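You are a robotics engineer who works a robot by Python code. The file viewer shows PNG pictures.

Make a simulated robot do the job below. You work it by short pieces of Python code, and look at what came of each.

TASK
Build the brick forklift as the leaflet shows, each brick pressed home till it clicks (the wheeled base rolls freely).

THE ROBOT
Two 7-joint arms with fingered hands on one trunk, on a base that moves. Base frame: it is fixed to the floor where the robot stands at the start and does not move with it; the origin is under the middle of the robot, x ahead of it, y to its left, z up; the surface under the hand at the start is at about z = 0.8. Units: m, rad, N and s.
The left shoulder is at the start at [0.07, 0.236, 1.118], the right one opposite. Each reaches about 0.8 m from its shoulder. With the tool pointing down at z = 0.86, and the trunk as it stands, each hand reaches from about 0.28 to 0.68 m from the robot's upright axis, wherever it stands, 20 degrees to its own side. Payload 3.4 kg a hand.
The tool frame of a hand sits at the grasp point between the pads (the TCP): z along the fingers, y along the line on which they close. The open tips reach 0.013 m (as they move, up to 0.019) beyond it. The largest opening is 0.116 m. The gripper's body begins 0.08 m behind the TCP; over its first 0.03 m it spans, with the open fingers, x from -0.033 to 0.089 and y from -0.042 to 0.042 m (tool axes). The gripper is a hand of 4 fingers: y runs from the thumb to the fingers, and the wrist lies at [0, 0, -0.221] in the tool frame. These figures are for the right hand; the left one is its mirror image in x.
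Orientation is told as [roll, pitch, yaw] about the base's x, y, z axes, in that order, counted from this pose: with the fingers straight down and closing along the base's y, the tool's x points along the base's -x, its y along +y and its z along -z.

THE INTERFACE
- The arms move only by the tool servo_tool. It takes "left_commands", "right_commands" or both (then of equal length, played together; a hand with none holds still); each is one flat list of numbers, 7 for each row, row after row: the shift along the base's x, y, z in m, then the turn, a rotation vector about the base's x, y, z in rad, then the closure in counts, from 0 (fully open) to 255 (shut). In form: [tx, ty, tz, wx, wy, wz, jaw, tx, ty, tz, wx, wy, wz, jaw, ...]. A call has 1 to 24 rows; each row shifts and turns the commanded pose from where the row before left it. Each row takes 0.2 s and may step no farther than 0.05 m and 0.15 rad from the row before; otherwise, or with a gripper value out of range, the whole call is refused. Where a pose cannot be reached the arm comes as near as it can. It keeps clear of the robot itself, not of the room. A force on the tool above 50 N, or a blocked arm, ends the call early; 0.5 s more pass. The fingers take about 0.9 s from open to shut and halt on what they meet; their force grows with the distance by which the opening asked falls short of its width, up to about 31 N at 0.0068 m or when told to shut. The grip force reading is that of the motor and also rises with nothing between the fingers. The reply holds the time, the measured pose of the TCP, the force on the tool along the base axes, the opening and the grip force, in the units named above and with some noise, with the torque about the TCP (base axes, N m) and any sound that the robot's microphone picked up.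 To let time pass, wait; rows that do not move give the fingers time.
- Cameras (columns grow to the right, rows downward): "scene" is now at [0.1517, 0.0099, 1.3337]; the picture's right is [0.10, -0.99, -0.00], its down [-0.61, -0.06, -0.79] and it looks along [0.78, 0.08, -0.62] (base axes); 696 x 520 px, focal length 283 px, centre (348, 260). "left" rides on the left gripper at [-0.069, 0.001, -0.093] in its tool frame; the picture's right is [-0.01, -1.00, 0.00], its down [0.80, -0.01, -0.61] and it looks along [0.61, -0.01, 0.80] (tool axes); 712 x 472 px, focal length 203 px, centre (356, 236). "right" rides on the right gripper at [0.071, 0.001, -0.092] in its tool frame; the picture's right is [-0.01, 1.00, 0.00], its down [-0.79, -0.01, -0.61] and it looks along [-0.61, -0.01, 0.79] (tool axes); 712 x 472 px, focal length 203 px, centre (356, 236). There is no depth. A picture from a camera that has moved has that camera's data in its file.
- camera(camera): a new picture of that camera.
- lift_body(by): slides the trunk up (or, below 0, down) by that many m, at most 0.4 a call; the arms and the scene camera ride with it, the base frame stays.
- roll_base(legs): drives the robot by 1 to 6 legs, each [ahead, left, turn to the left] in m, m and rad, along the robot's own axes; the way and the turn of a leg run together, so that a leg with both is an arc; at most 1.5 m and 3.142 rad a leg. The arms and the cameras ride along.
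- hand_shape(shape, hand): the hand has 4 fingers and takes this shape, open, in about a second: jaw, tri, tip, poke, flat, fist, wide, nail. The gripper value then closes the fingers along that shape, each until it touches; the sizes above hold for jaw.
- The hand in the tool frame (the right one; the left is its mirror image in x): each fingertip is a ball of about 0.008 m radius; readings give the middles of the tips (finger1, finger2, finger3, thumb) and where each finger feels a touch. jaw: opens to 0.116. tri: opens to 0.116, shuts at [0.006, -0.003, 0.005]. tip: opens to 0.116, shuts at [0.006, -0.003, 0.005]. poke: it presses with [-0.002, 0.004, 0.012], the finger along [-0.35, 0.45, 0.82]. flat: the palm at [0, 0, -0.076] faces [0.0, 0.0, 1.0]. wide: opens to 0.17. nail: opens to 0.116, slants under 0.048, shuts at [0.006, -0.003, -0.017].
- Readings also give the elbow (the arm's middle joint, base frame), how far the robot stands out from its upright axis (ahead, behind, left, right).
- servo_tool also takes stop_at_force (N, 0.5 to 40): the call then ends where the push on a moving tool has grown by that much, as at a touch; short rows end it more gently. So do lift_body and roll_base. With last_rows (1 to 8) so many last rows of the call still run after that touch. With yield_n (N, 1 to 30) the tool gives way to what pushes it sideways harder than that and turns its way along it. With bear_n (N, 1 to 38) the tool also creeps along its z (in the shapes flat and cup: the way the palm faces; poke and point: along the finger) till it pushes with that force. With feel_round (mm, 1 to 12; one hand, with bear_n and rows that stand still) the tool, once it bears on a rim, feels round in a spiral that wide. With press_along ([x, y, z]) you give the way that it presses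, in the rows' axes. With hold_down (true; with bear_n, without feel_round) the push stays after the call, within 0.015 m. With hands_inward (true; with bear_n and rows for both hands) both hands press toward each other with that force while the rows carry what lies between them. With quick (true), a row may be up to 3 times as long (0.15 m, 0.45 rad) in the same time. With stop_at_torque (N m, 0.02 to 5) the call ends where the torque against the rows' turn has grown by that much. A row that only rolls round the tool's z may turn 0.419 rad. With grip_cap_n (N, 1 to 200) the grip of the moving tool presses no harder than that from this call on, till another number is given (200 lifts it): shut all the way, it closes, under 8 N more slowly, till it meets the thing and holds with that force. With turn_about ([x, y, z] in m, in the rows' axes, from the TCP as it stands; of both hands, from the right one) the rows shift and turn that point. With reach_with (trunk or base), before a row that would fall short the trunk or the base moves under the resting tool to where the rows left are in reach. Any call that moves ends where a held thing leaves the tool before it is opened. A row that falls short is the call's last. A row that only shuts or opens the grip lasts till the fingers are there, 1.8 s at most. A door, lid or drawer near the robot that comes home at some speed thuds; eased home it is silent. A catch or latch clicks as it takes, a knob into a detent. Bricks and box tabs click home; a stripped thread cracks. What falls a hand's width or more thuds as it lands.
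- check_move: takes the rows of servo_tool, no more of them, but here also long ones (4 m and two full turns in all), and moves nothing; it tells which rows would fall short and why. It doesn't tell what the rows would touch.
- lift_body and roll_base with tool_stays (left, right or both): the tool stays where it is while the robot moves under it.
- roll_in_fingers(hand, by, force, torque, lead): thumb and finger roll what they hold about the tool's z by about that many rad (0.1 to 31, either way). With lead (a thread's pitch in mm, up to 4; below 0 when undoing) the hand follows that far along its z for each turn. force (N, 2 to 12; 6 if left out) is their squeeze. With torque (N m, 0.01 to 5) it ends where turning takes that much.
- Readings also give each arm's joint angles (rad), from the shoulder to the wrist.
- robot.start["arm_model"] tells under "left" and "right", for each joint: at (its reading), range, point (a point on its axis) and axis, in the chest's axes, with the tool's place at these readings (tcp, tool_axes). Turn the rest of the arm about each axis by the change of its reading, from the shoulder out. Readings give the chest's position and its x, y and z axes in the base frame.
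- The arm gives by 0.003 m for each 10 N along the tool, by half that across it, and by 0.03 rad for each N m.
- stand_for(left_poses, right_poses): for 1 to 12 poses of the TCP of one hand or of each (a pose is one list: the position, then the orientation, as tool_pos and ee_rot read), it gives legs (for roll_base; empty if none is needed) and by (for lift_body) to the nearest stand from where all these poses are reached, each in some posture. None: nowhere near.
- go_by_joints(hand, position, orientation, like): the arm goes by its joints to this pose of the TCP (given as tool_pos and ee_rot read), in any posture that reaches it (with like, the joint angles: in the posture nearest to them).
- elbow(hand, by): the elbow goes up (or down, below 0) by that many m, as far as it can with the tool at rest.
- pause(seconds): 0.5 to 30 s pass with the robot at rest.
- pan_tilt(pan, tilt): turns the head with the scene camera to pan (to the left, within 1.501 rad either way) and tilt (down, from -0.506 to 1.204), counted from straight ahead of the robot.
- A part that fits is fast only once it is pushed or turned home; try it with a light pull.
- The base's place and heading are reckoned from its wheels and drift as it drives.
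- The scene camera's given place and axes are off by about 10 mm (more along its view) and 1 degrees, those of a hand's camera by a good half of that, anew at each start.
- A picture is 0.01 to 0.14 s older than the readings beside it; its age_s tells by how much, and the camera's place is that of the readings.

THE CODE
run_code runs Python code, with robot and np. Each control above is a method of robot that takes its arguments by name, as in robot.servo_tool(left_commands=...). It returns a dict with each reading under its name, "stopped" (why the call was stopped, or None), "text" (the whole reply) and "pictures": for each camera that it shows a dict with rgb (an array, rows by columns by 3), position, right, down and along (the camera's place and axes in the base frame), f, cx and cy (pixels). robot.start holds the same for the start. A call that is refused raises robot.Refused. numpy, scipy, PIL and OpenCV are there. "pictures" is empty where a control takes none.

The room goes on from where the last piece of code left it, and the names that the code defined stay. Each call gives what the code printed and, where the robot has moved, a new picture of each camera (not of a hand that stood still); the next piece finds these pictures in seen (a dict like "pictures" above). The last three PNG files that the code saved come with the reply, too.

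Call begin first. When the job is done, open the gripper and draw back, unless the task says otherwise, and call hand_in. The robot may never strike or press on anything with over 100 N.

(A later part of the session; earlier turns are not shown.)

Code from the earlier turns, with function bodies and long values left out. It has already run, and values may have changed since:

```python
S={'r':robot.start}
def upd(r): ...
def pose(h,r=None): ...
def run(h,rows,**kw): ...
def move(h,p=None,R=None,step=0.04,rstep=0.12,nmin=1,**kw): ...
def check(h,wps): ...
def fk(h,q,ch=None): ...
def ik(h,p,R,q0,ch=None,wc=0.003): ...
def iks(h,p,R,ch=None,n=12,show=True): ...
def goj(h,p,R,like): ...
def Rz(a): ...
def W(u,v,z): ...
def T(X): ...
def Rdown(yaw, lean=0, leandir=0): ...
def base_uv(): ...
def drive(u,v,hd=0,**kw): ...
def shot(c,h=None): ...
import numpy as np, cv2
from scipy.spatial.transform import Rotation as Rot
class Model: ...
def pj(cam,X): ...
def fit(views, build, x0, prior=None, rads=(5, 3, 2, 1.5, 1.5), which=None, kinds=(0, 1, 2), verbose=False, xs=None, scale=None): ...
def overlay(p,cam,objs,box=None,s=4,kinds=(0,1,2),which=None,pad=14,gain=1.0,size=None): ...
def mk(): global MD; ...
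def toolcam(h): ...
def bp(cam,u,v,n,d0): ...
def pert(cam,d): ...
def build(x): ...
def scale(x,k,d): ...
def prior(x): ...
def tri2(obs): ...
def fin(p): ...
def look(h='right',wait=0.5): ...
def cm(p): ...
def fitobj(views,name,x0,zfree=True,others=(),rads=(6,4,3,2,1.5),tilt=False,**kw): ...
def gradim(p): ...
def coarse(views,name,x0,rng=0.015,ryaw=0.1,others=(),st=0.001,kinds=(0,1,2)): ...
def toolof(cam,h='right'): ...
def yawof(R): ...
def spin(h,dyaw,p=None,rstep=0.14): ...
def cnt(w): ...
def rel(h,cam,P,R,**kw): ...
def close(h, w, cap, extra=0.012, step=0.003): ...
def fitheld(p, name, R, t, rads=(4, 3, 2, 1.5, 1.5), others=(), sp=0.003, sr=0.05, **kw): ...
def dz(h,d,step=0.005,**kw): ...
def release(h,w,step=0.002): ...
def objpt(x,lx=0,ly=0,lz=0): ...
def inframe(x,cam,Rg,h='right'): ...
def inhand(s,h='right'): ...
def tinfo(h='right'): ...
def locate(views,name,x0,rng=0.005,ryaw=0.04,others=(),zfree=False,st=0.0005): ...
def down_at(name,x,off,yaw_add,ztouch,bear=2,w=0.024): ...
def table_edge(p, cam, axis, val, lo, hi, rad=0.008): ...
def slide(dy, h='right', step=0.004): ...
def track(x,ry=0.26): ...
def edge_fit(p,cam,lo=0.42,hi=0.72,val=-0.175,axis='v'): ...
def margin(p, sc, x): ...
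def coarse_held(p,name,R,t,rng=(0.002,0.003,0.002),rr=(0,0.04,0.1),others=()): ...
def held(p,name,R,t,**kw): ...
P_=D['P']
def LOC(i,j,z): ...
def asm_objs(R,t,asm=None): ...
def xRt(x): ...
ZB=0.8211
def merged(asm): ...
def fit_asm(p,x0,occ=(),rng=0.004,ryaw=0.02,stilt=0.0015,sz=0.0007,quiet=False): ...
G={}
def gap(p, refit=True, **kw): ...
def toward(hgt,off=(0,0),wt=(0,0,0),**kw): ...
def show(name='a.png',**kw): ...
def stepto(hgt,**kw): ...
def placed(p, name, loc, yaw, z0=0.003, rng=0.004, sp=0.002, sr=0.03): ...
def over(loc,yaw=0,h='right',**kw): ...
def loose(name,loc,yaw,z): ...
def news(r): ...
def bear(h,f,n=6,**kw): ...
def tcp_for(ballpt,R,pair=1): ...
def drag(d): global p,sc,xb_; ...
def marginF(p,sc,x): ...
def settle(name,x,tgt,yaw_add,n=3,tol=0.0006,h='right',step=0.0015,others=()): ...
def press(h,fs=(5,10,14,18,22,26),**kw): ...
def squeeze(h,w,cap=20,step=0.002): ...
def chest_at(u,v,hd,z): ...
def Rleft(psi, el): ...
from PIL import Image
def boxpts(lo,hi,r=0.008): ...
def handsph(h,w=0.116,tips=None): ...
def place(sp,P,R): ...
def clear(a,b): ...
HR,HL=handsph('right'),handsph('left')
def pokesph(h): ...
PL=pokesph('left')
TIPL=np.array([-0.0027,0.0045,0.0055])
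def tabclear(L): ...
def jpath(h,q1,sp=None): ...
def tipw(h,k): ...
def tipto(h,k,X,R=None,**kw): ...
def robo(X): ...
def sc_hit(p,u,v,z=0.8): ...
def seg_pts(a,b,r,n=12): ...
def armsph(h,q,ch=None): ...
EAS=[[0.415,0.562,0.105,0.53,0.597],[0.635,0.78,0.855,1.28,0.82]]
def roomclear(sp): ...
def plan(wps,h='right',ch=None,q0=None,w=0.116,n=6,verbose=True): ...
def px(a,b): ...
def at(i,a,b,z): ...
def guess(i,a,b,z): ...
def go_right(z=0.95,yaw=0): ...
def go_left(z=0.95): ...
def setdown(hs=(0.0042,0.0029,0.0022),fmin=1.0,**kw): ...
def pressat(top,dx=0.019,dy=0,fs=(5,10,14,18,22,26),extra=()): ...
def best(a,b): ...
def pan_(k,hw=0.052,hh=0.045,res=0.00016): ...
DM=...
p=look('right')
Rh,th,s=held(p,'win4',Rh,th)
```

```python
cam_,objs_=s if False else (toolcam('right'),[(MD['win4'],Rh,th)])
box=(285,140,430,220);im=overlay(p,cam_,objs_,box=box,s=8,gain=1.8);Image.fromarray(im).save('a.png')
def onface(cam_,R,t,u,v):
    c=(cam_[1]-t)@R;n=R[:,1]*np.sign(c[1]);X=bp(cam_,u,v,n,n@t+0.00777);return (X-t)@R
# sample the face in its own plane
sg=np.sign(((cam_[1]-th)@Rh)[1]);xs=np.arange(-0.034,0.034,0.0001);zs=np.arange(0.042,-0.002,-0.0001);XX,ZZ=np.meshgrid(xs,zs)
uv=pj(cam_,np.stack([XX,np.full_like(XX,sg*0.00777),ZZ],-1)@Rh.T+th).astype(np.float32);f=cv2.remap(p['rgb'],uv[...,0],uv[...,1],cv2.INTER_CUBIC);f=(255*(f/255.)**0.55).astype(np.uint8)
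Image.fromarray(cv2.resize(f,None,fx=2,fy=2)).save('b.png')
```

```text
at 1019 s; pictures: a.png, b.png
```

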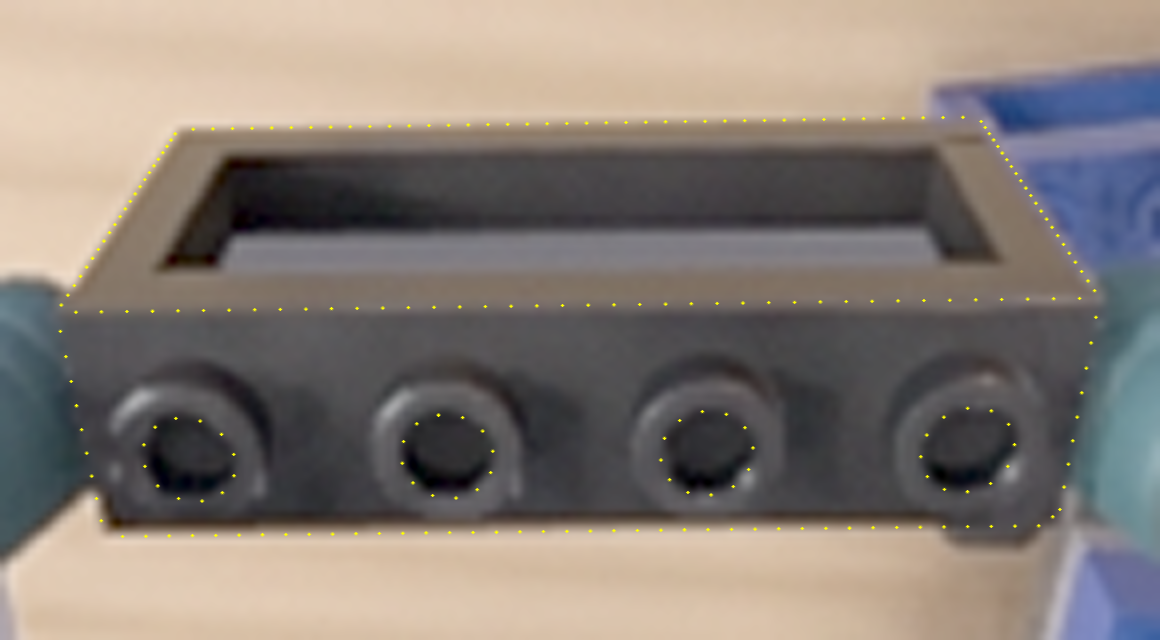

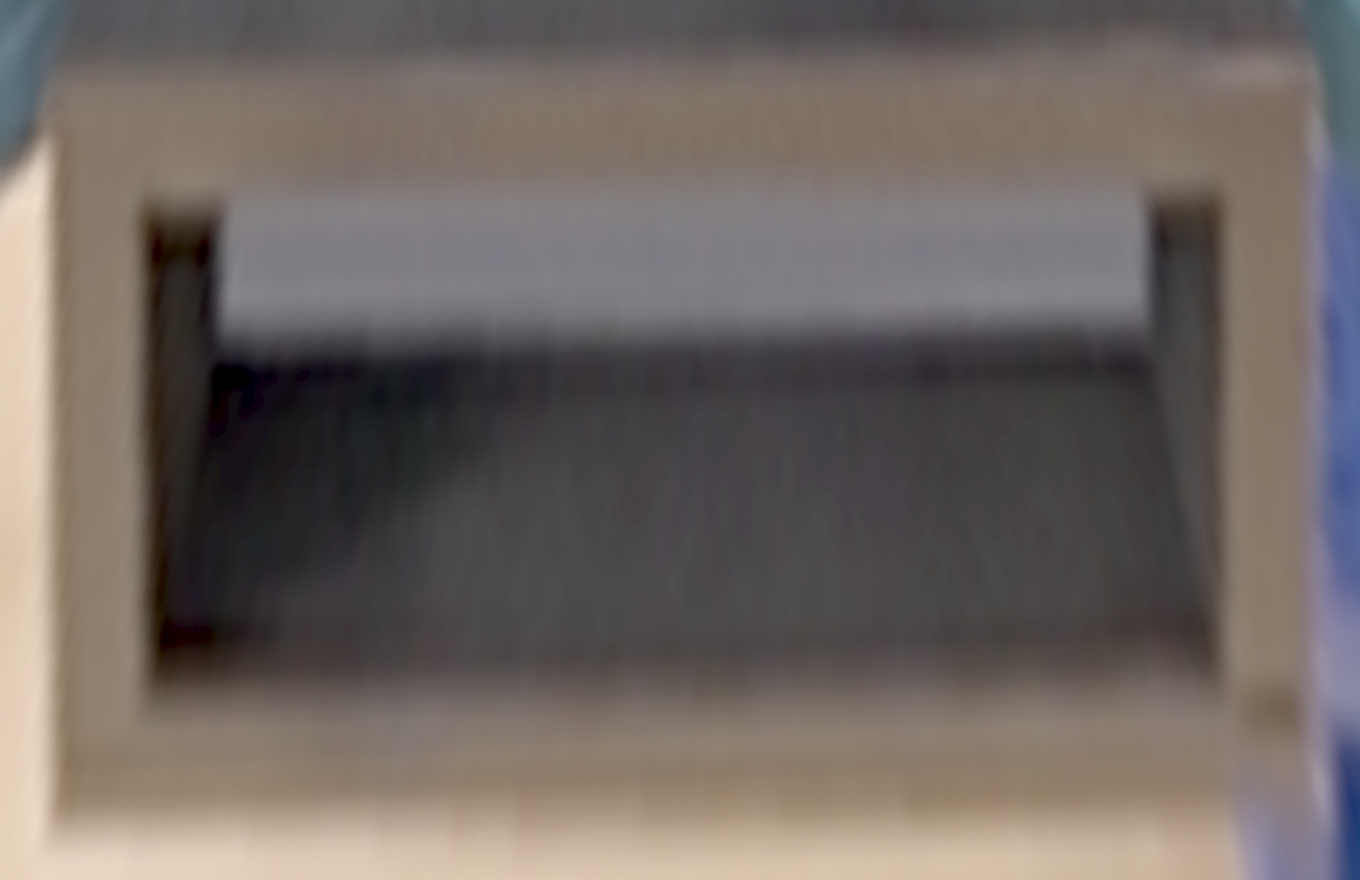

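```python
def window(n):
    m=Model();L=(n*P_-DM['g'])/2;t=(P_-DM['g'])/2;h=0.0384;z0=DM['z0'];a=L-0.0048;zb,zt=0.0074,0.0323;gl=0.0006
    m.box(2*L,2*t,z0,h);m.hulls=[]
    def hb(x0,x1,y0,y1,za,zc): m.hull([(x,y,z) for x in (x0,x1) for y in (y0,y1) for z in (za,zc)])
    hb(-L,L,-t,t,z0,zb);hb(-L,L,-t,t,zt,h);hb(-L,-a,-t,t,z0,h);hb(a,L,-t,t,z0,h);hb(-L,L,-gl,gl,z0,h)
    for y in (-t,t,-gl,gl):
        m.seg((-a,y,zb),(a,y,zb),0);m.seg((-a,y,zt),(a,y,zt),0);m.seg((-a,y,zb),(-a,y,zt),0);m.seg((a,y,zb),(a,y,zt),0)
    for i in range(n): m.stud((i-(n-1)/2)*P_,0,h,DM)
    m.h=h;return m.done()
MD['win4'],MD['win3']=window(4),window(3)
R1,t1,s1=fitheld(p,'win4',Rh,th,rads=(2,1.5,1.5));Image.fromarray(overlay(p,*s1,box=box,s=8,gain=1.8)).save('b.png')
def joint(p,e0,w0,sp=0.003,sr=0.1,stilt=0.03,rads=(3,2,1.5,1.5)):
    cam=cm(p);name,loc,yaw=G['name'],G['loc'],G['yaw']
    def build(y):
        R,t=xRt(y[:6]);return [(cam,[(MD['asm'],R,t),(MD[name],R@Rot.from_rotvec(y[9:12]).as_matrix()@Rz(yaw),t+R@(loc+y[6:9]))])]
    y,info=fit([p],build,np.r_[G['x'],e0,w0],lambda y:np.r_[(y[3]-ZB)/0.001,y[4:6]/stilt,(y[6:9]-e0)/sp,(y[9:]-w0)/sr],rads=rads)
    G.update(cam=cam,scene=build(y)[0],p=p,y=y);print('asm',np.round(y[:6],4),'PART mm',np.round(y[6:9]*1000,2),'rot',np.round(y[9:],4),'sd',np.round(info['sd'][6:]*1000,2),'n %d med %.2f inl %.2f'%(info['n'],info['med'],info['inl']));return y
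pc=look('right')
for e0,w0 in [([0.002,0,0.003],[0,0.014,0]),([0,0,0.0035],[0,0.08,0])]: y=joint(pc,np.array(e0),np.array(w0))
show(gain=1.8)
```

```text
held win4 t [19.4723  0.6777 35.3838] rot vs guess [-0.0055  0.0075 -0.0019] sd [0.1161 0.1516 0.3034 5.7971 3.8549 3.4173] n 325 med 0.28 inl 0.86
asm [ 0.6428  0.0159 -0.0435  0.8217  0.0025  0.0009] PART mm [ 1.73 -0.26  3.02] rot [-0.0068  0.0219 -0.0006] sd [0.16 0.24 0.4  8.2  5.14 4.18] n 964 med 0.27 inl 0.79
asm [ 0.6428  0.0159 -0.0435  0.8217  0.0025  0.0009] PART mm [-0.73 -0.02  2.84] rot [-0.0004  0.0938  0.0039] sd [0.17 0.2  0.35 7.7  5.31 4.58] n 938 med 0.28 inl 0.79
at 1020 s; pictures: scene, b.png, a.png
```

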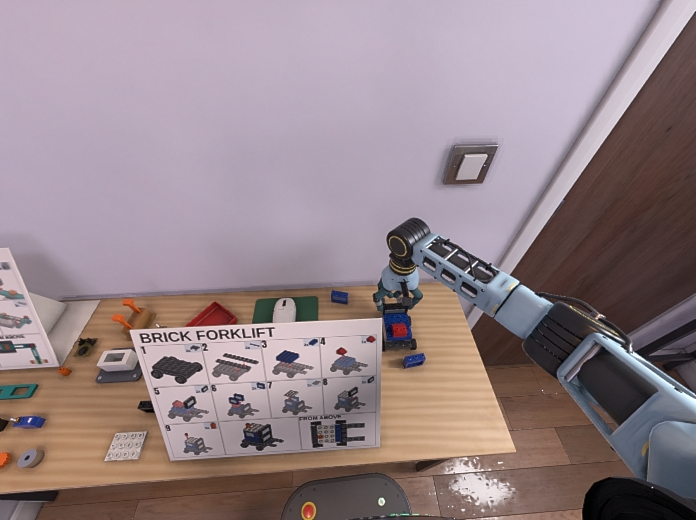

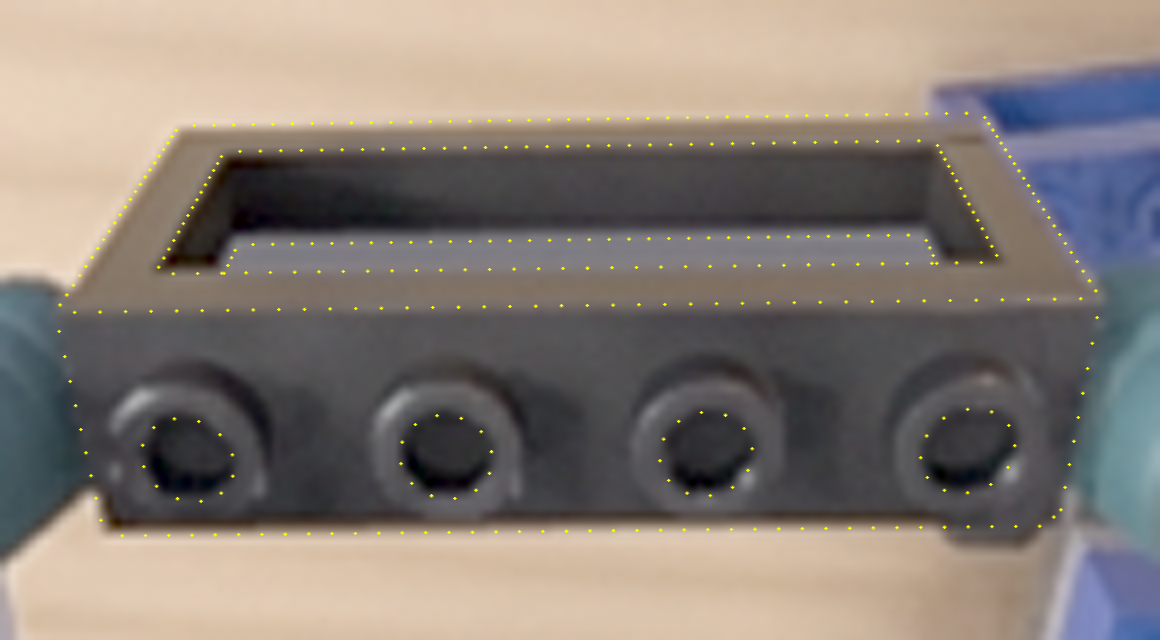

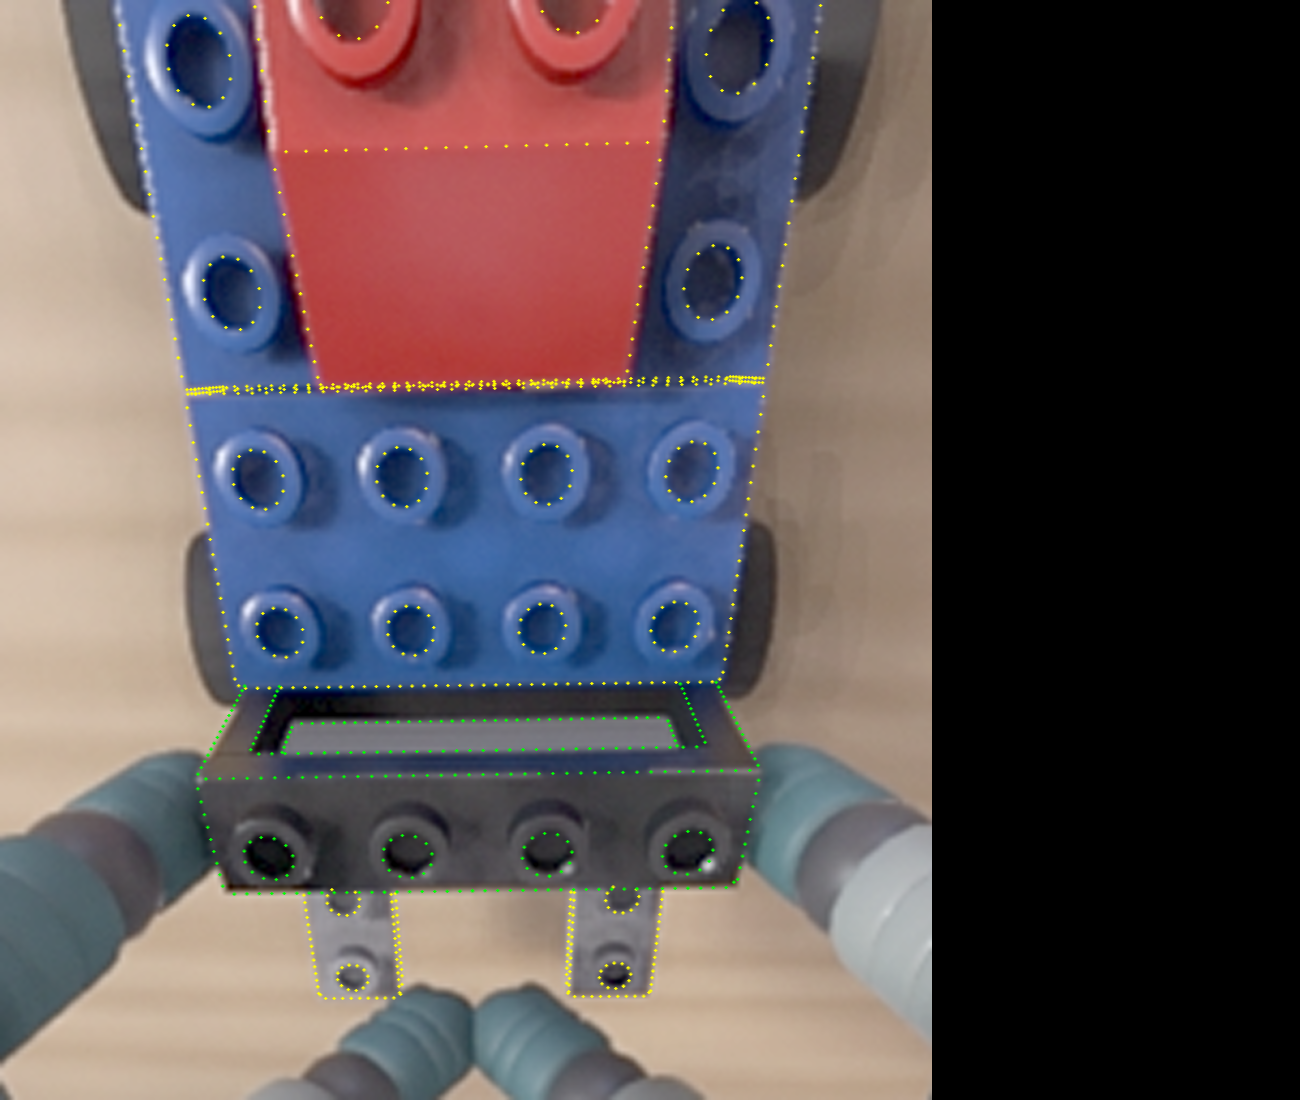

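```python
def window(n,gl=0.0013):
    m=Model();L=(n*P_-DM['g'])/2;t=(P_-DM['g'])/2;h=0.0384;z0=DM['z0'];a=L-0.0048;zb,zt=0.0076,0.0323
    m.box(2*L,2*t,z0,h);m.hulls=[]
    def hb(x0,x1,y0,y1,za,zc): m.hull([(x,y,z) for x in (x0,x1) for y in (y0,y1) for z in (za,zc)])
    hb(-L,L,-t,t,z0,zb);hb(-L,L,-t,t,zt,h);hb(-L,-a,-t,t,z0,h);hb(a,L,-t,t,z0,h);hb(-L,L,-gl,gl,z0,h)
    for y in (-t,t,-gl,gl):
        m.seg((-a,y,zb),(a,y,zb),0);m.seg((-a,y,zt),(a,y,zt),0);m.seg((-a,y,zb),(-a,y,zt),0);m.seg((a,y,zb),(a,y,zt),0)
    for i in range(n): m.stud((i-(n-1)/2)*P_,0,h,DM)
    m.h=h;return m.done()
MD['win4'],MD['win3']=window(4),window(3)
R1,t1,s1=fitheld(p,'win4',Rh,th,rads=(2,1.5,1.5))
dz('right',0.003,step=0.001);run('right',[list(W(0.0005,0,0.002))+[0,0,0,255]]*6);dz('right',0.035,step=0.006)
pc=look('right');R2,t2,s=held(pc,'win4',Rh,th,rr=(0,0.12,0.0),rng=(0.002,0.001,0.002));Image.fromarray(overlay(pc,*s,box=box,s=8,gain=1.8)).save('a.png')
Rm,tm=xRt(G['x']);tipL=tm+Rm@LOC(1,1.5,0.0448+0.0045+0.0073);Pr_=tm+Rm@(LOC(5,1.5,0.0064)+[0.019,0,0.038]);print(T(tipL),T(Pr_),base_uv())
for psi,el in [(0,0.3),(-0.15,0.3),(0,0.45),(-0.15,0.15)]:
    Rl=Rleft(psi,el);Pl=tipL-Rl@TIPL;L=place(PL,Pl,Rl);print(psi,el,'hands %.3f'%clear(L,place(handsph('right',0.064),Pr_,Rdown(-0.04)))[0],{k:round(v,3) for k,v in roomclear(L).items()},'low',round((L[:,2]-L[:,3]).min(),3))
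    for st in [(0.18,0.17,0,1.29),(0.17,0.15,0,1.35)]:
        ch=chest_at(*st)
        for q,e,m in iks('left',Pl,Rl,ch,n=8,show=False):
            A=armsph('left',q,ch);print('    ',st,np.round(q,2),'m %.2f'%m,'e1 %.3f'%roomclear(A)['e1'],'elbow',np.round(T(fk('left',q,ch)[2][3]),2))
```

```text
held win4 t [19.2702  0.5564 35.3199] rot vs guess [-0.0019  0.0014 -0.0007] sd [0.106  0.1395 0.2902 5.5306 3.4557 3.1827] n 326 med 0.21 inl 0.94
held win4 t [19.4876  0.4155 35.1821] rot vs guess [-0.003   0.0087  0.0001] sd [0.1013 0.1292 0.2839 5.2844 3.47   3.1434] n 337 med 0.22 inl 0.92
   rot in hand vs ref [-0.003   0.0087  0.0001]
[0.619  0.0168 0.8879] [0.7017 0.0132 0.8757] (np.float64(0.18154081614041928), np.float64(0.1748437361619526), 0.0010000000000000009)
0 0.3 hands 0.038 {'e1': np.float64(0.029), 'e2': np.float64(0.784), 'wall': np.float64(0.185)} low 0.856
     (0.18, 0.17, 0, 1.29) [ 0.48 -0.32 -1.65  0.94 -0.78 -1.4  -2.87] m 0.08 e1 0.058 elbow [0.36 0.29 1.07]
     (0.17, 0.15, 0, 1.35) [ 0.38 -0.4  -1.57  0.6  -0.97 -1.22 -2.68] m 0.00 e1 0.070 elbow [0.33 0.25 1.13]
-0.15 0.3 hands 0.038 {'e1': np.float64(0.023), 'e2': np.float64(0.777), 'wall': np.float64(0.185)} low 0.856
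     (0.18, 0.17, 0, 1.29) [ 0.6  -0.19 -1.8   1.13 -0.65 -1.36 -2.86] m 0.14 e1 0.045 elbow [0.39 0.33 1.07]
     (0.17, 0.15, 0, 1.35) [ 0.38 -0.22 -1.55  0.85 -1.02 -1.12 -2.77] m 0.18 e1 0.051 elbow [0.34 0.3  1.11]
0 0.45 hands 0.032 {'e1': np.float64(0.029), 'e2': np.float64(0.784), 'wall': np.float64(0.185)} low 0.87
     (0.18, 0.17, 0, 1.29) [ 0.68 -0.3  -1.8   1.07 -0.37 -1.47 -2.87] m 0.10 e1 0.056 elbow [0.4  0.3  1.09]
     (0.17, 0.15, 0, 1.35) [ 0.51 -0.31 -1.69  0.83 -0.6  -1.27 -2.81] m 0.09 e1 0.069 elbow [0.36 0.27 1.13]
-0.15 0.15 hands 0.043 {'e1': np.float64(0.023), 'e2': np.float64(0.777), 'wall': np.float64(0.185)} low 0.839
     (0.18, 0.17, 0, 1.29) [ 0.37 -0.22 -1.56  0.97 -1.13 -1.24 -2.82] m 0.18 e1 0.039 elbow [0.34 0.32 1.05]
     (0.17, 0.15, 0, 1.35) [ 0.32 -0.35 -1.49  0.55 -1.34 -1.12 -2.53] m 0.05 e1 0.043 elbow [0.32 0.27 1.12]
at 1025 s; pictures: scene, right, a.png
```

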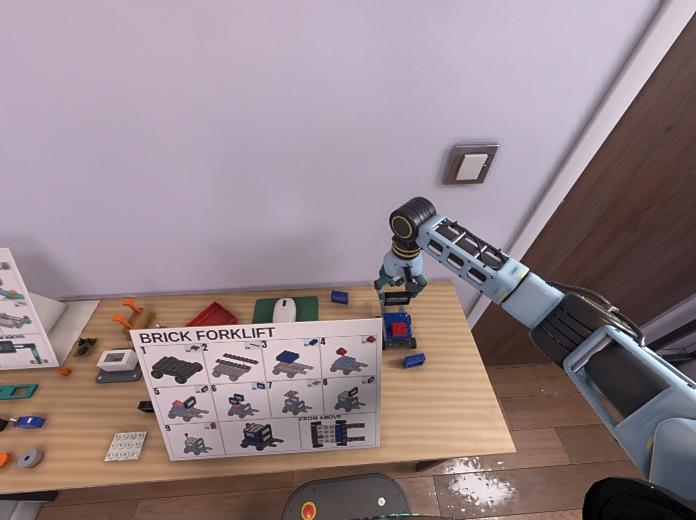

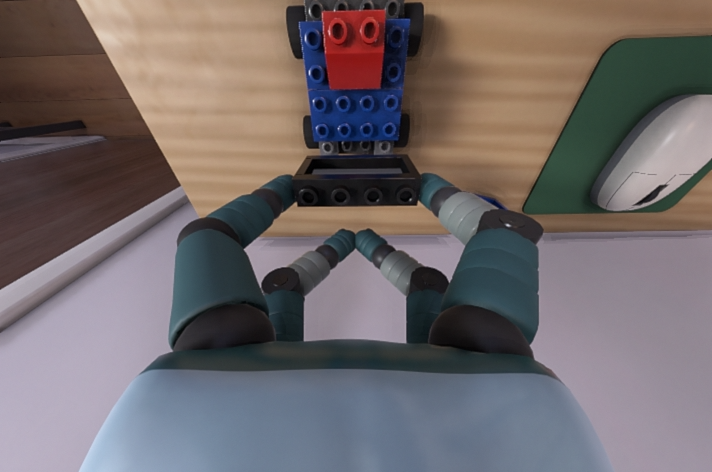

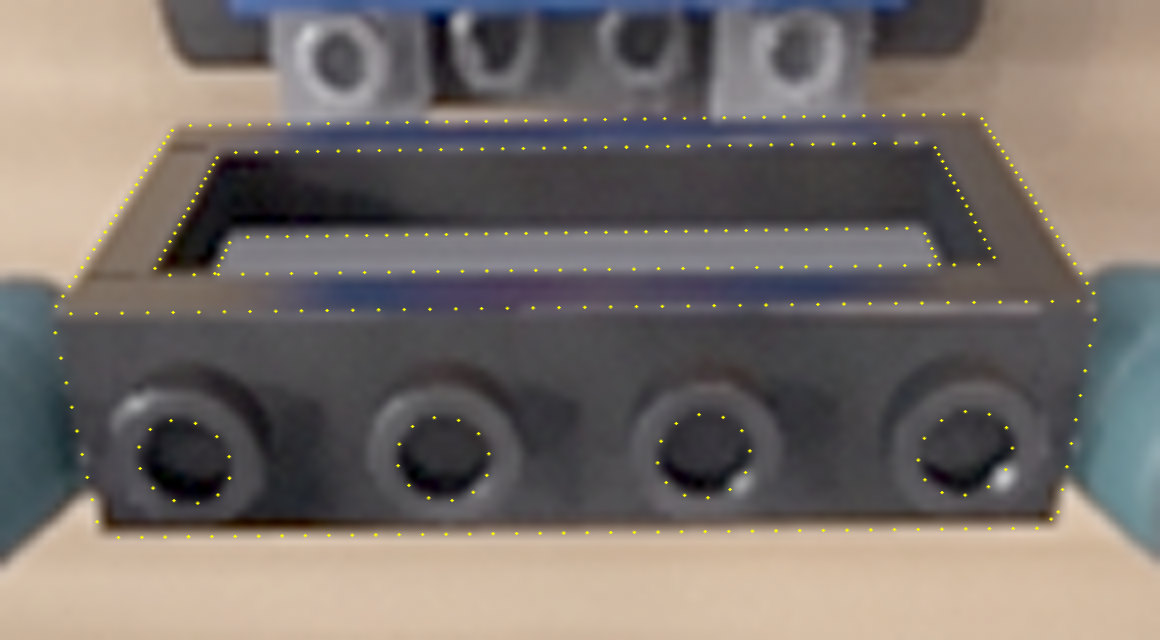

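```python
ps=shot('scene')
for z in (0.1,0.15,0.2,0.25): print(z,[np.round(robo(W(*sc_hit(ps,a,b,z)))[:2],3) for a,b in [(350,474),(283,515),(409,515)]])
print('leg',[np.round(sc_hit(ps,a,b,z),3) for a,b,z in [(421,468,0.0),(421,468,0.05)]])
def legclear(u,v,hd):
    d=Rz(-hd)[:2,:2]@np.array([0.40-u,-0.13-v]);e=np.abs(d)-(0.27-0.08);return np.linalg.norm(np.maximum(e,0))-0.08-0.02
res_=[]
QLs=[np.array([0.45,0.3,-1.6,1.5,-0.9,-1.3,-2.8]),np.array([-0.2,0.2,-0.6,1.6,0.5,0.2,1.0])]
for u in (0.06,0.10,0.14,0.18):
  for v in (-0.05,0,0.05,0.1,0.15):
    for hd in (-0.3,0,0.3):
      if legclear(u,v,hd)<0.02: continue
      for z in (1.15,1.25):
        ch=chest_at(u,v,hd,z);qr,er,mr=ik('right',Pr_+[0,0,0.03],Rdown(-0.04),np.array([1.2,0.4,-1.5,1.2,1.2,-1.35,-0.8]),ch)
        if er>1e-3 or qr[3]<0.6: continue
        Rl=Rleft(-0.1,0.35);Pl=tipL-Rl@TIPL
        for q0 in QLs:
            q,e,m=ik('left',Pl,Rl,q0,ch)
            if e<1e-3: res_.append((min(m,mr),u,v,hd,z,np.round(qr,2),np.round(q,2),round(roomclear(armsph('left',q,ch))['e1'],3),round(legclear(u,v,hd),3)))
res_.sort(key=lambda o:-o[0])
for o in res_[:16]: print(round(o[0],2),*o[1:])
```

```text
0.1 [array([ 0.24 , -0.023]), array([0.145, 0.232]), array([ 0.1  , -0.225])]
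0.15 [array([ 0.236, -0.022]), array([0.145, 0.224]), array([ 0.101, -0.217])]
0.2 [array([ 0.233, -0.022]), array([0.145, 0.215]), array([ 0.103, -0.209])]
0.25 [array([ 0.229, -0.021]), array([0.144, 0.207]), array([ 0.104, -0.201])]
leg [array([ 0.419, -0.152,  0.   ]), array([ 0.416, -0.141,  0.05 ])]
0.23 0.1 0.15 0 1.15 [ 1.54  0.3  -1.59  0.92  1.57 -1.53 -0.91] [ 1.36 -0.17 -1.99  1.49  0.16 -1.5  -2.75] 0.045 0.042
0.2 0.1 0.15 0 1.25 [ 1.3   0.23 -1.47  0.78  1.36 -1.41 -0.98] [ 0.36 -0.21 -1.16  1.17  2.2   1.05 -0.13] 0.058 0.042
0.19 0.1 0.15 0 1.15 [ 1.54  0.3  -1.59  0.92  1.57 -1.53 -0.91] [ 0.37 -0.21 -1.09  1.49 -0.82 -1.2   2.69] 0.054 0.042
0.19 0.1 0.15 0 1.25 [ 1.3   0.23 -1.47  0.78  1.36 -1.41 -0.98] [ 0.95 -0.18 -1.9   1.17 -0.23 -1.35 -2.81] 0.053 0.042
0.12 0.1 0.1 0.3 1.15 [ 1.56  0.78 -1.63  1.38  1.58 -1.51 -0.63] [ 0.41 -0.28 -1.22  1.4  -0.7  -1.05  2.63] 0.059 0.022
0.1 0.1 0.1 0.3 1.15 [ 1.56  0.78 -1.63  1.38  1.58 -1.51 -0.63] [ 1.28 -0.3  -1.96  1.4   0.05 -1.3  -2.88] 0.054 0.022
0.09 0.1 0.1 0.3 1.25 [ 1.28  0.73 -1.5   1.29  1.4  -1.39 -0.66] [ 0.87 -0.31 -1.89  1.08 -0.34 -1.12 -2.91] 0.059 0.022
0.07 0.1 0.1 0.3 1.25 [ 1.28  0.73 -1.5   1.29  1.4  -1.39 -0.66] [ 0.3  -0.33 -1.18  1.08 -1.   -0.81  2.9 ] 0.061 0.022
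0.07 0.06 0.1 0.3 1.15 [ 1.54  0.66 -1.6   1.11  1.57 -1.52 -0.77] [ 0.55 -0.33 -1.21  1.23 -0.62 -0.99  2.69] 0.06 0.046
0.07 0.06 0.1 0.3 1.15 [ 1.54  0.66 -1.6   1.11  1.57 -1.52 -0.77] [ 1.27 -0.34 -1.93  1.23  0.06 -1.17 -2.92] 0.058 0.046
0.06 0.18 0.15 0.3 1.25 [ 1.18  1.06 -1.47  1.77  1.34 -1.37 -0.51] [ 0.18 -0.34 -1.37  1.15  2.07  0.99 -0.17] 0.06 0.043
0.05 0.18 0.15 0.3 1.15 [ 1.53  1.11 -1.6   1.85  1.54 -1.52 -0.49] [ 0.18 -0.35 -1.33  1.46 -0.92 -1.14  2.64] 0.056 0.043
0.01 0.14 0.15 0.3 1.15 [ 1.54  1.02 -1.61  1.66  1.55 -1.51 -0.59] [ 0.34 -0.39 -1.32  1.34 -0.81 -1.12  2.7 ] 0.056 0.054
0.01 0.06 0.1 0.3 1.25 [ 1.28  0.59 -1.46  1.    1.4  -1.4  -0.82] [ 0.86 -0.39 -1.84  0.85 -0.36 -0.96 -2.92] 0.061 0.046
0.0 0.18 0.15 0.3 1.15 [ 1.53  1.11 -1.6   1.85  1.54 -1.52 -0.49] [ 1.06 -0.4  -1.91  1.46 -0.11 -1.52 -2.98] 0.041 0.043
0.0 0.18 0.15 0.3 1.25 [ 1.18  1.06 -1.47  1.77  1.34 -1.37 -0.51] [ 0.66 -0.37 -1.87  1.15 -0.51 -1.29 -3.  ] 0.054 0.043
at 1025 s; pictures: none, as the robot has not moved
```

```python
def legclear(u,v,hd):
    d=Rz(-hd)[:2,:2]@np.array([0.405-u,-0.14-v]);e=np.abs(d)-np.array([0.245-0.11,0.265-0.11]);return np.linalg.norm(np.maximum(e,0))-0.11-0.02
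res_=[]
QLs=[np.array([0.45,0.3,-1.6,1.5,-0.9,-1.3,-2.8]),np.array([0.3,0.0,-1.1,1.4,2.1,1.0,-0.1])]
for u in (0.08,0.11,0.14,0.17,0.2):
  for v in (-0.05,0,0.04,0.08,0.12,0.16):
    for hd in (-0.3,-0.15,0,0.15,0.3):
      if legclear(u,v,hd)<0.025: continue
      for z in (1.15,1.22):
        ch=chest_at(u,v,hd,z);qr,er,mr=ik('right',Pr_+[0,0,0.03],Rdown(-0.04),np.array([1.2,0.4,-1.5,1.2,1.2,-1.35,-0.8]),ch)
        if er>1e-3 or qr[3]<0.6: continue
        Rl=Rleft(-0.1,0.35);Pl=tipL-Rl@TIPL
        for q0 in QLs:
            q,e,m=ik('left',Pl,Rl,q0,ch)
            if e<1e-3: res_.append((min(m,mr),u,v,hd,z,np.round(qr,2),np.round(q,2),round(roomclear(armsph('left',q,ch))['e1'],3),round(legclear(u,v,hd),3)))
res_.sort(key=lambda o:-o[0])
for o in res_[:16]: print(round(o[0],2),*o[1:])
```

```text
0.4 0.11 0.08 0 1.22 [ 1.37  0.09 -1.52  0.76  1.41 -1.45 -0.86] [ 0.17 -0.   -1.01  1.6   2.22  1.02 -0.39] 0.059 0.043
0.4 0.14 0.12 -0.15 1.22 [ 1.37  0.02 -1.54  0.8   1.41 -1.45 -0.9 ] [ 0.09 -0.01 -1.    1.65  2.11  1.15 -0.33] 0.055 0.047
0.39 0.11 0.08 0 1.15 [ 1.53  0.13 -1.59  0.84  1.56 -1.53 -0.82] [ 1.49  0.01 -2.1   1.78  0.18 -1.55 -2.62] 0.045 0.043
0.38 0.11 0.04 0 1.15 [ 1.52 -0.03 -1.55  0.67  1.52 -1.54 -0.83] [ 1.53  0.13 -2.15  1.91  0.14 -1.55 -2.58] 0.045 0.032
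0.38 0.11 0.04 0 1.15 [ 1.52 -0.03 -1.55  0.67  1.52 -1.54 -0.83] [ 0.12  0.05 -0.9   1.91  2.37  1.09 -0.67] 0.058 0.032
0.37 0.08 0.04 0.15 1.22 [ 1.36  0.16 -1.48  0.7   1.4  -1.45 -0.84] [ 0.28 -0.03 -1.03  1.49  2.35  0.89 -0.44] 0.061 0.045
0.37 0.11 0.08 0 1.15 [ 1.53  0.13 -1.59  0.84  1.56 -1.53 -0.82] [ 0.2  -0.03 -0.98  1.78  2.33  1.15 -0.6 ] 0.056 0.043
0.36 0.14 0.12 -0.15 1.15 [ 1.54  0.06 -1.6   0.88  1.57 -1.53 -0.86] [ 0.12 -0.04 -0.98  1.84  2.19  1.26 -0.54] 0.05 0.047
0.36 0.2 0.16 -0.3 1.22 [ 1.39  0.09 -1.61  1.09  1.44 -1.44 -0.82] [-0.03 -0.04 -1.03  1.7   1.94  1.3  -0.26] 0.047 0.036
0.36 0.08 0.04 0.15 1.15 [ 1.52  0.2  -1.57  0.79  1.54 -1.54 -0.79] [ 0.31 -0.04 -0.99  1.68  2.48  1.03 -0.64] 0.06 0.045
0.35 0.17 0.16 -0.3 1.22 [ 1.37 -0.05 -1.56  0.81  1.41 -1.45 -0.96] [ 0.04 -0.03 -0.99  1.66  2.01  1.27 -0.27] 0.049 0.059
0.34 0.17 0.16 -0.3 1.15 [ 1.54 -0.01 -1.61  0.89  1.57 -1.53 -0.92] [ 0.06 -0.07 -0.99  1.85  2.06  1.37 -0.49] 0.043 0.059
0.33 0.14 0.12 -0.15 1.22 [ 1.37  0.02 -1.54  0.8   1.41 -1.45 -0.9 ] [ 1.14  0.06 -2.03  1.65 -0.07 -1.67 -2.67] 0.023 0.047
0.33 0.11 0.16 -0.15 1.15 [ 1.51 -0.   -1.52  0.61  1.5  -1.55 -1.07] [ 1.43 -0.08 -2.05  1.62  0.25 -1.62 -2.63] 0.038 0.094
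0.32 0.2 0.16 -0.3 1.15 [ 1.57  0.11 -1.65  1.15  1.61 -1.5  -0.79] [-0.01 -0.08 -1.04  1.88  1.98  1.39 -0.48] 0.041 0.036
0.32 0.14 0.08 -0.15 1.15 [ 1.52 -0.08 -1.57  0.75  1.54 -1.54 -0.85] [ 0.02  0.05 -0.9   1.98  2.2   1.2  -0.6 ] 0.053 0.032
at 1025 s; pictures: none, as the robot has not moved
```

```python
EAS[0][2]=0.098
move('right',W(0.69,0.0,0.96),Rdown(-0.04),step=0.015);move('right',W(0.60,-0.08,0.96),step=0.02)
drive(-0.07,0.075,0)
r=upd(robot.lift_body(by=-0.075,tool_stays='right'));print(r['stopped'],r['chest position'],T(pose('right')[0]),r.get('right_touch'))
RL=Rleft(-0.1,0.35);bu,bv,_=base_uv()
wps=[(W(bu+0.22,bv+0.52,0.86),Rleft(0.55,0.45)),(W(bu+0.37,bv+0.25,0.90),Rleft(0.15,0.35)),(W(bu+0.42,bv-0.08,0.95),RL)]
q=np.array([0.17,0,-1.0,1.6,2.2,1.0,-0.4]);qs=[]
for P,R in wps[::-1]:
    q,e,m=ik('left',P,R,q);qs.append(q);print(np.round(q,2),round(e,4),round(m,2))
jpath('left',qs[-1],PL);plan(wps,h='left',q0=qs[-1],w=0.0);print(S['r']['left_joint angles'])
```

```text
drive [-0.0782  0.0811  0.011 ] None []
None [-0.0579, 0.0953, 1.2143] [ 0.3421 -0.1755  0.9625] [[0.0182, 0.0321, 0.0047], None, None, [0.0201, -0.0313, 0.0031]]
[-0.   -0.03 -1.11  1.91  2.12  1.22 -0.58] 0.0 0.37
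[-0.31  1.15 -0.85  2.42  2.22  1.25  0.18] 0.0001 0.09
[-0.03  1.79 -1.6   2.2   2.2   1.39  1.25] 0.0 0.32
joint path: max u 0.260, lowest z 0.513
[0.142 0.601 0.86 ] q [-0.03  1.79 -1.6   2.2   2.2   1.39  1.25] err 0.0000 margin 0.32 hand e1,e2,wall [270. 539. 647.] arm [418. 718. 763.]
[0.292 0.331 0.9  ] q [-0.31  1.15 -0.85  2.42  2.22  1.25  0.18] err 0.0001 margin 0.07 hand e1,e2,wall [139. 541. 500.] arm [321. 720. 674.]
[0.342 0.001 0.95 ] q [-0.   -0.03 -1.11  1.91  2.12  1.22 -0.58] err 0.0001 margin 0.10 hand e1,e2,wall [127. 656. 450.] arm [308. 751. 625.]
[-0.757, 0.405, -0.002, 1.161, 0.003, -0.302, 0.007]
at 1031 s; pictures: scene, right, left
```

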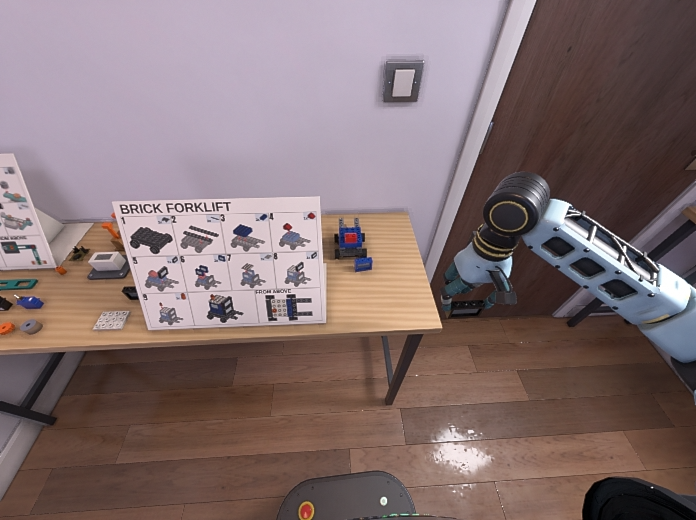

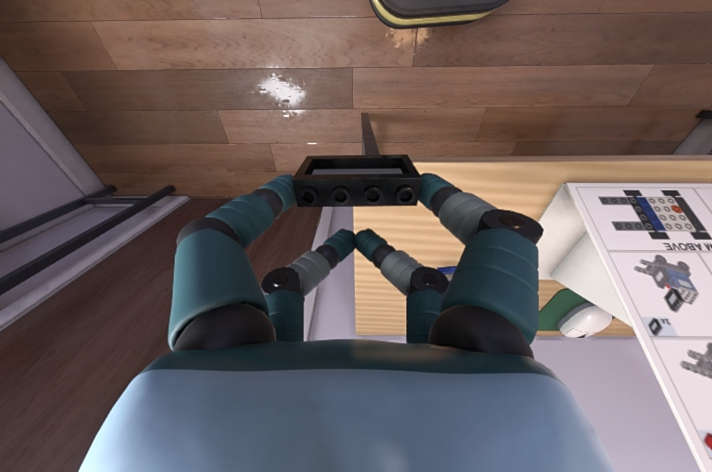

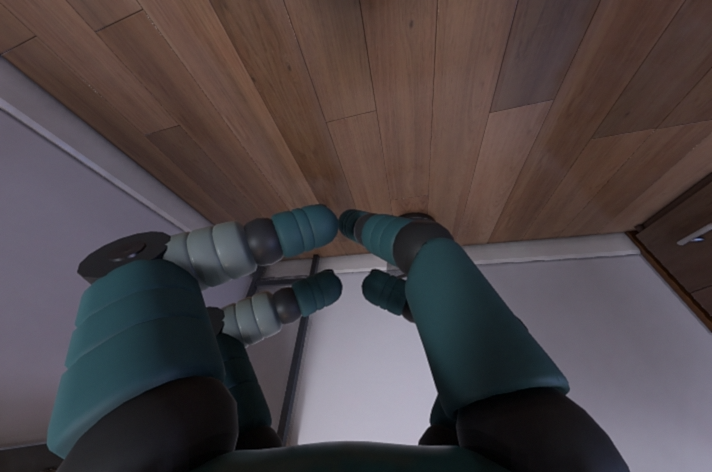

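```python
def left_out():
    bu,bv,_=base_uv()
    wps=[(W(bu+0.22,bv+0.52,0.86),Rleft(0.55,0.45)),(W(bu+0.40,bv+0.25,0.87),Rleft(0.15,0.35)),(W(bu+0.42,bv+0.02,0.90),Rleft(-0.05,0.35)),(W(bu+0.43,bv-0.08,0.94),RL)]
    q,e,m=ik('left',*wps[0],np.array([-0.03,1.79,-1.6,2.2,2.2,1.39,1.25]))
    assert e<1e-3 and jpath('left',q,PL)<0.33
    goj('left',*wps[0],q);r=check('left',wps[1:]);print('hands',clear(place(PL,*wps[-1]),place(HR,*pose('right')))[0])
    if 'every row is in reach' in r['text']:
        for P,R in wps[1:]: move('left',P,R,step=0.025,rstep=0.08)
    print(S['r']['left_joint angles'],T(pose('left')[0]),T(np.array(S['r']['left_elbow'])),S['r'].get('right_touch'))
left_out()
```

```text
joint path: max u 0.260, lowest z 0.513
goj None [] [-0.11, 1.794, -1.538, 2.203, 2.199, 1.41, 1.26]
every row is in reach
left fingertips at the last pose, as now bent (base frame): [[0.335, -0.055, 0.964], [0.323, -0.051, 0.928], [0.315, -0.075, 0.928], [0.35, -0.074, 0.938]]
hands 0.048613487377310256
[0.447, 0.112, -1.426, 1.876, 2.416, 1.518, -0.269] [0.3501 0.0002 0.9379] [0.114  0.322  0.9671] [[0.0199, 0.0319, 0.005], None, None, [0.0193, -0.0309, 0.0036]]
at 1042 s; pictures: scene, left
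```

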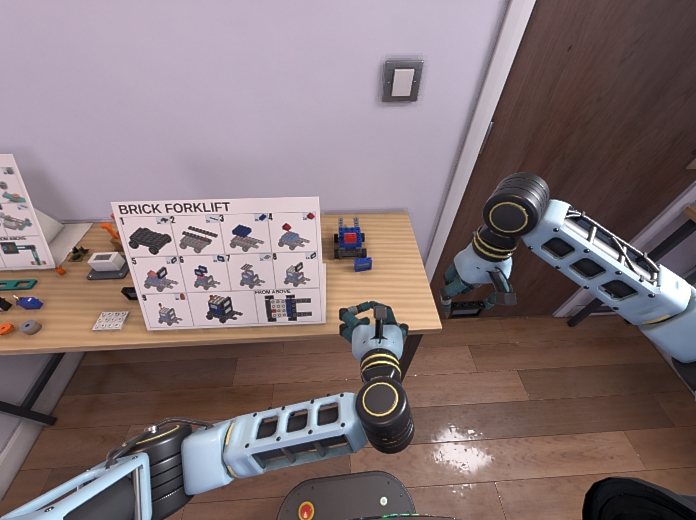

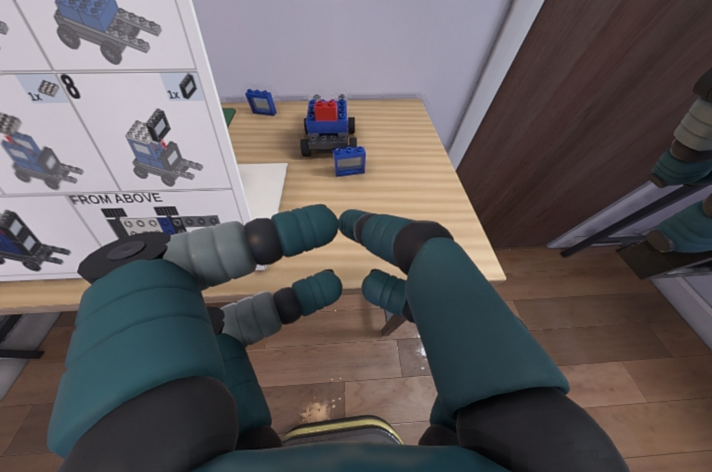

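```python
move('left',pose('left')[0]+W(-0.01,-0.008,0),step=0.01)
drive(0.12,0.08,0)
def both(): return 'hands %.3f'%clear(place(PL,*pose('left')),place(handsph('right',0.066),*pose('right')))[0],{k:round(v,3) for k,v in roomclear(place(PL,*pose('left'))).items()},'arm e1 %.3f'%roomclear(armsph('left',S['r']['left_joint angles']))['e1']
print(both(),T(pose('left')[0]),T(pose('right')[0]))
wps=[(W(0.67,-0.13,0.955),Rdown(-0.04)),(W(0.70,-0.04,0.945),Rdown(-0.04)),(W(0.702,0.012,0.935),Rdown(-0.04))];plan(wps,w=0.064)
r=check('right',wps)
if 'every row is in reach' in r['text']:
    for P,R in wps: move('right',P,R,step=0.012,rstep=0.06)
    print(both(),S['r']['right_joint angles'])
    p=look('right');Rh,th,s=held(p,'win4',R2,t2);G.update(Rh=Rh,th=th,Rh0=Rh,th0=th);G['x']=np.r_[G['x'][:4],0,0]
    e,w=gap(p,rng=0.01);show(gain=1.6)
```

```text
drive [ 0.129   0.0794 -0.003 ] None []
('hands 0.066', {'e1': np.float64(0.044), 'e2': np.float64(0.819), 'wall': np.float64(0.254)}, 'arm e1 0.109') [ 0.543  -0.0137  0.9395] [ 0.5426 -0.1828  0.9606]
[ 0.67  -0.13   0.955] q [ 1.53  0.68 -1.64  1.4   1.56 -1.48 -0.81] err 0.0000 margin 0.51 hand e1,e2,wall [179. 920.  79.] arm [224. 945.  90.]
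[ 0.7   -0.04   0.945] q [ 1.5   0.35 -1.61  1.1   1.54 -1.48 -0.78] err 0.0000 margin 0.52 hand e1,e2,wall [125. 829.  49.] arm [168. 852.  60.]
[0.702 0.012 0.935] q [ 1.46  0.18 -1.59  0.95  1.51 -1.48 -0.76] err 0.0000 margin 0.52 hand e1,e2,wall [ 80. 777.  47.] arm [131. 799.  58.]
every row is in reach
right fingertips at the last pose, as now bent (base frame): [[0.681, -0.088, 0.931], [0.71, -0.129, 0.931], [0.706, -0.142, 0.931], [0.662, -0.162, 0.931]]
('hands 0.087', {'e1': np.float64(0.043), 'e2': np.float64(0.818), 'wall': np.float64(0.253)}, 'arm e1 0.107') [1.194, 0.126, -1.058, 0.988, 1.0, -1.716, -0.819]
held win4 t [19.2904  0.4251 35.2247] rot vs guess [-0.0016 -0.0033 -0.0003] sd [0.1024 0.1308 0.286  5.3006 3.5302 3.1639] n 339 med 0.22 inl 0.90
   rot in hand vs ref [-0.0016 -0.0033 -0.0003]
held win4 t [19.2946  0.4263 35.2037] rot vs guess [-0.     -0.0001  0.    ] sd [0.1001 0.1217 0.2725 4.649  3.3093 2.9564] n 339 med 0.22 inl 0.90
asm [ 0.6447  0.0151 -0.0474  0.8216  0.      0.0005] n 752 med 0.27 inl 0.81
  GAP mm [-2.6   1.37 61.29] rot [0.0029 0.0083 0.0135]
at 1053 s; pictures: scene, right, left, a.png
```

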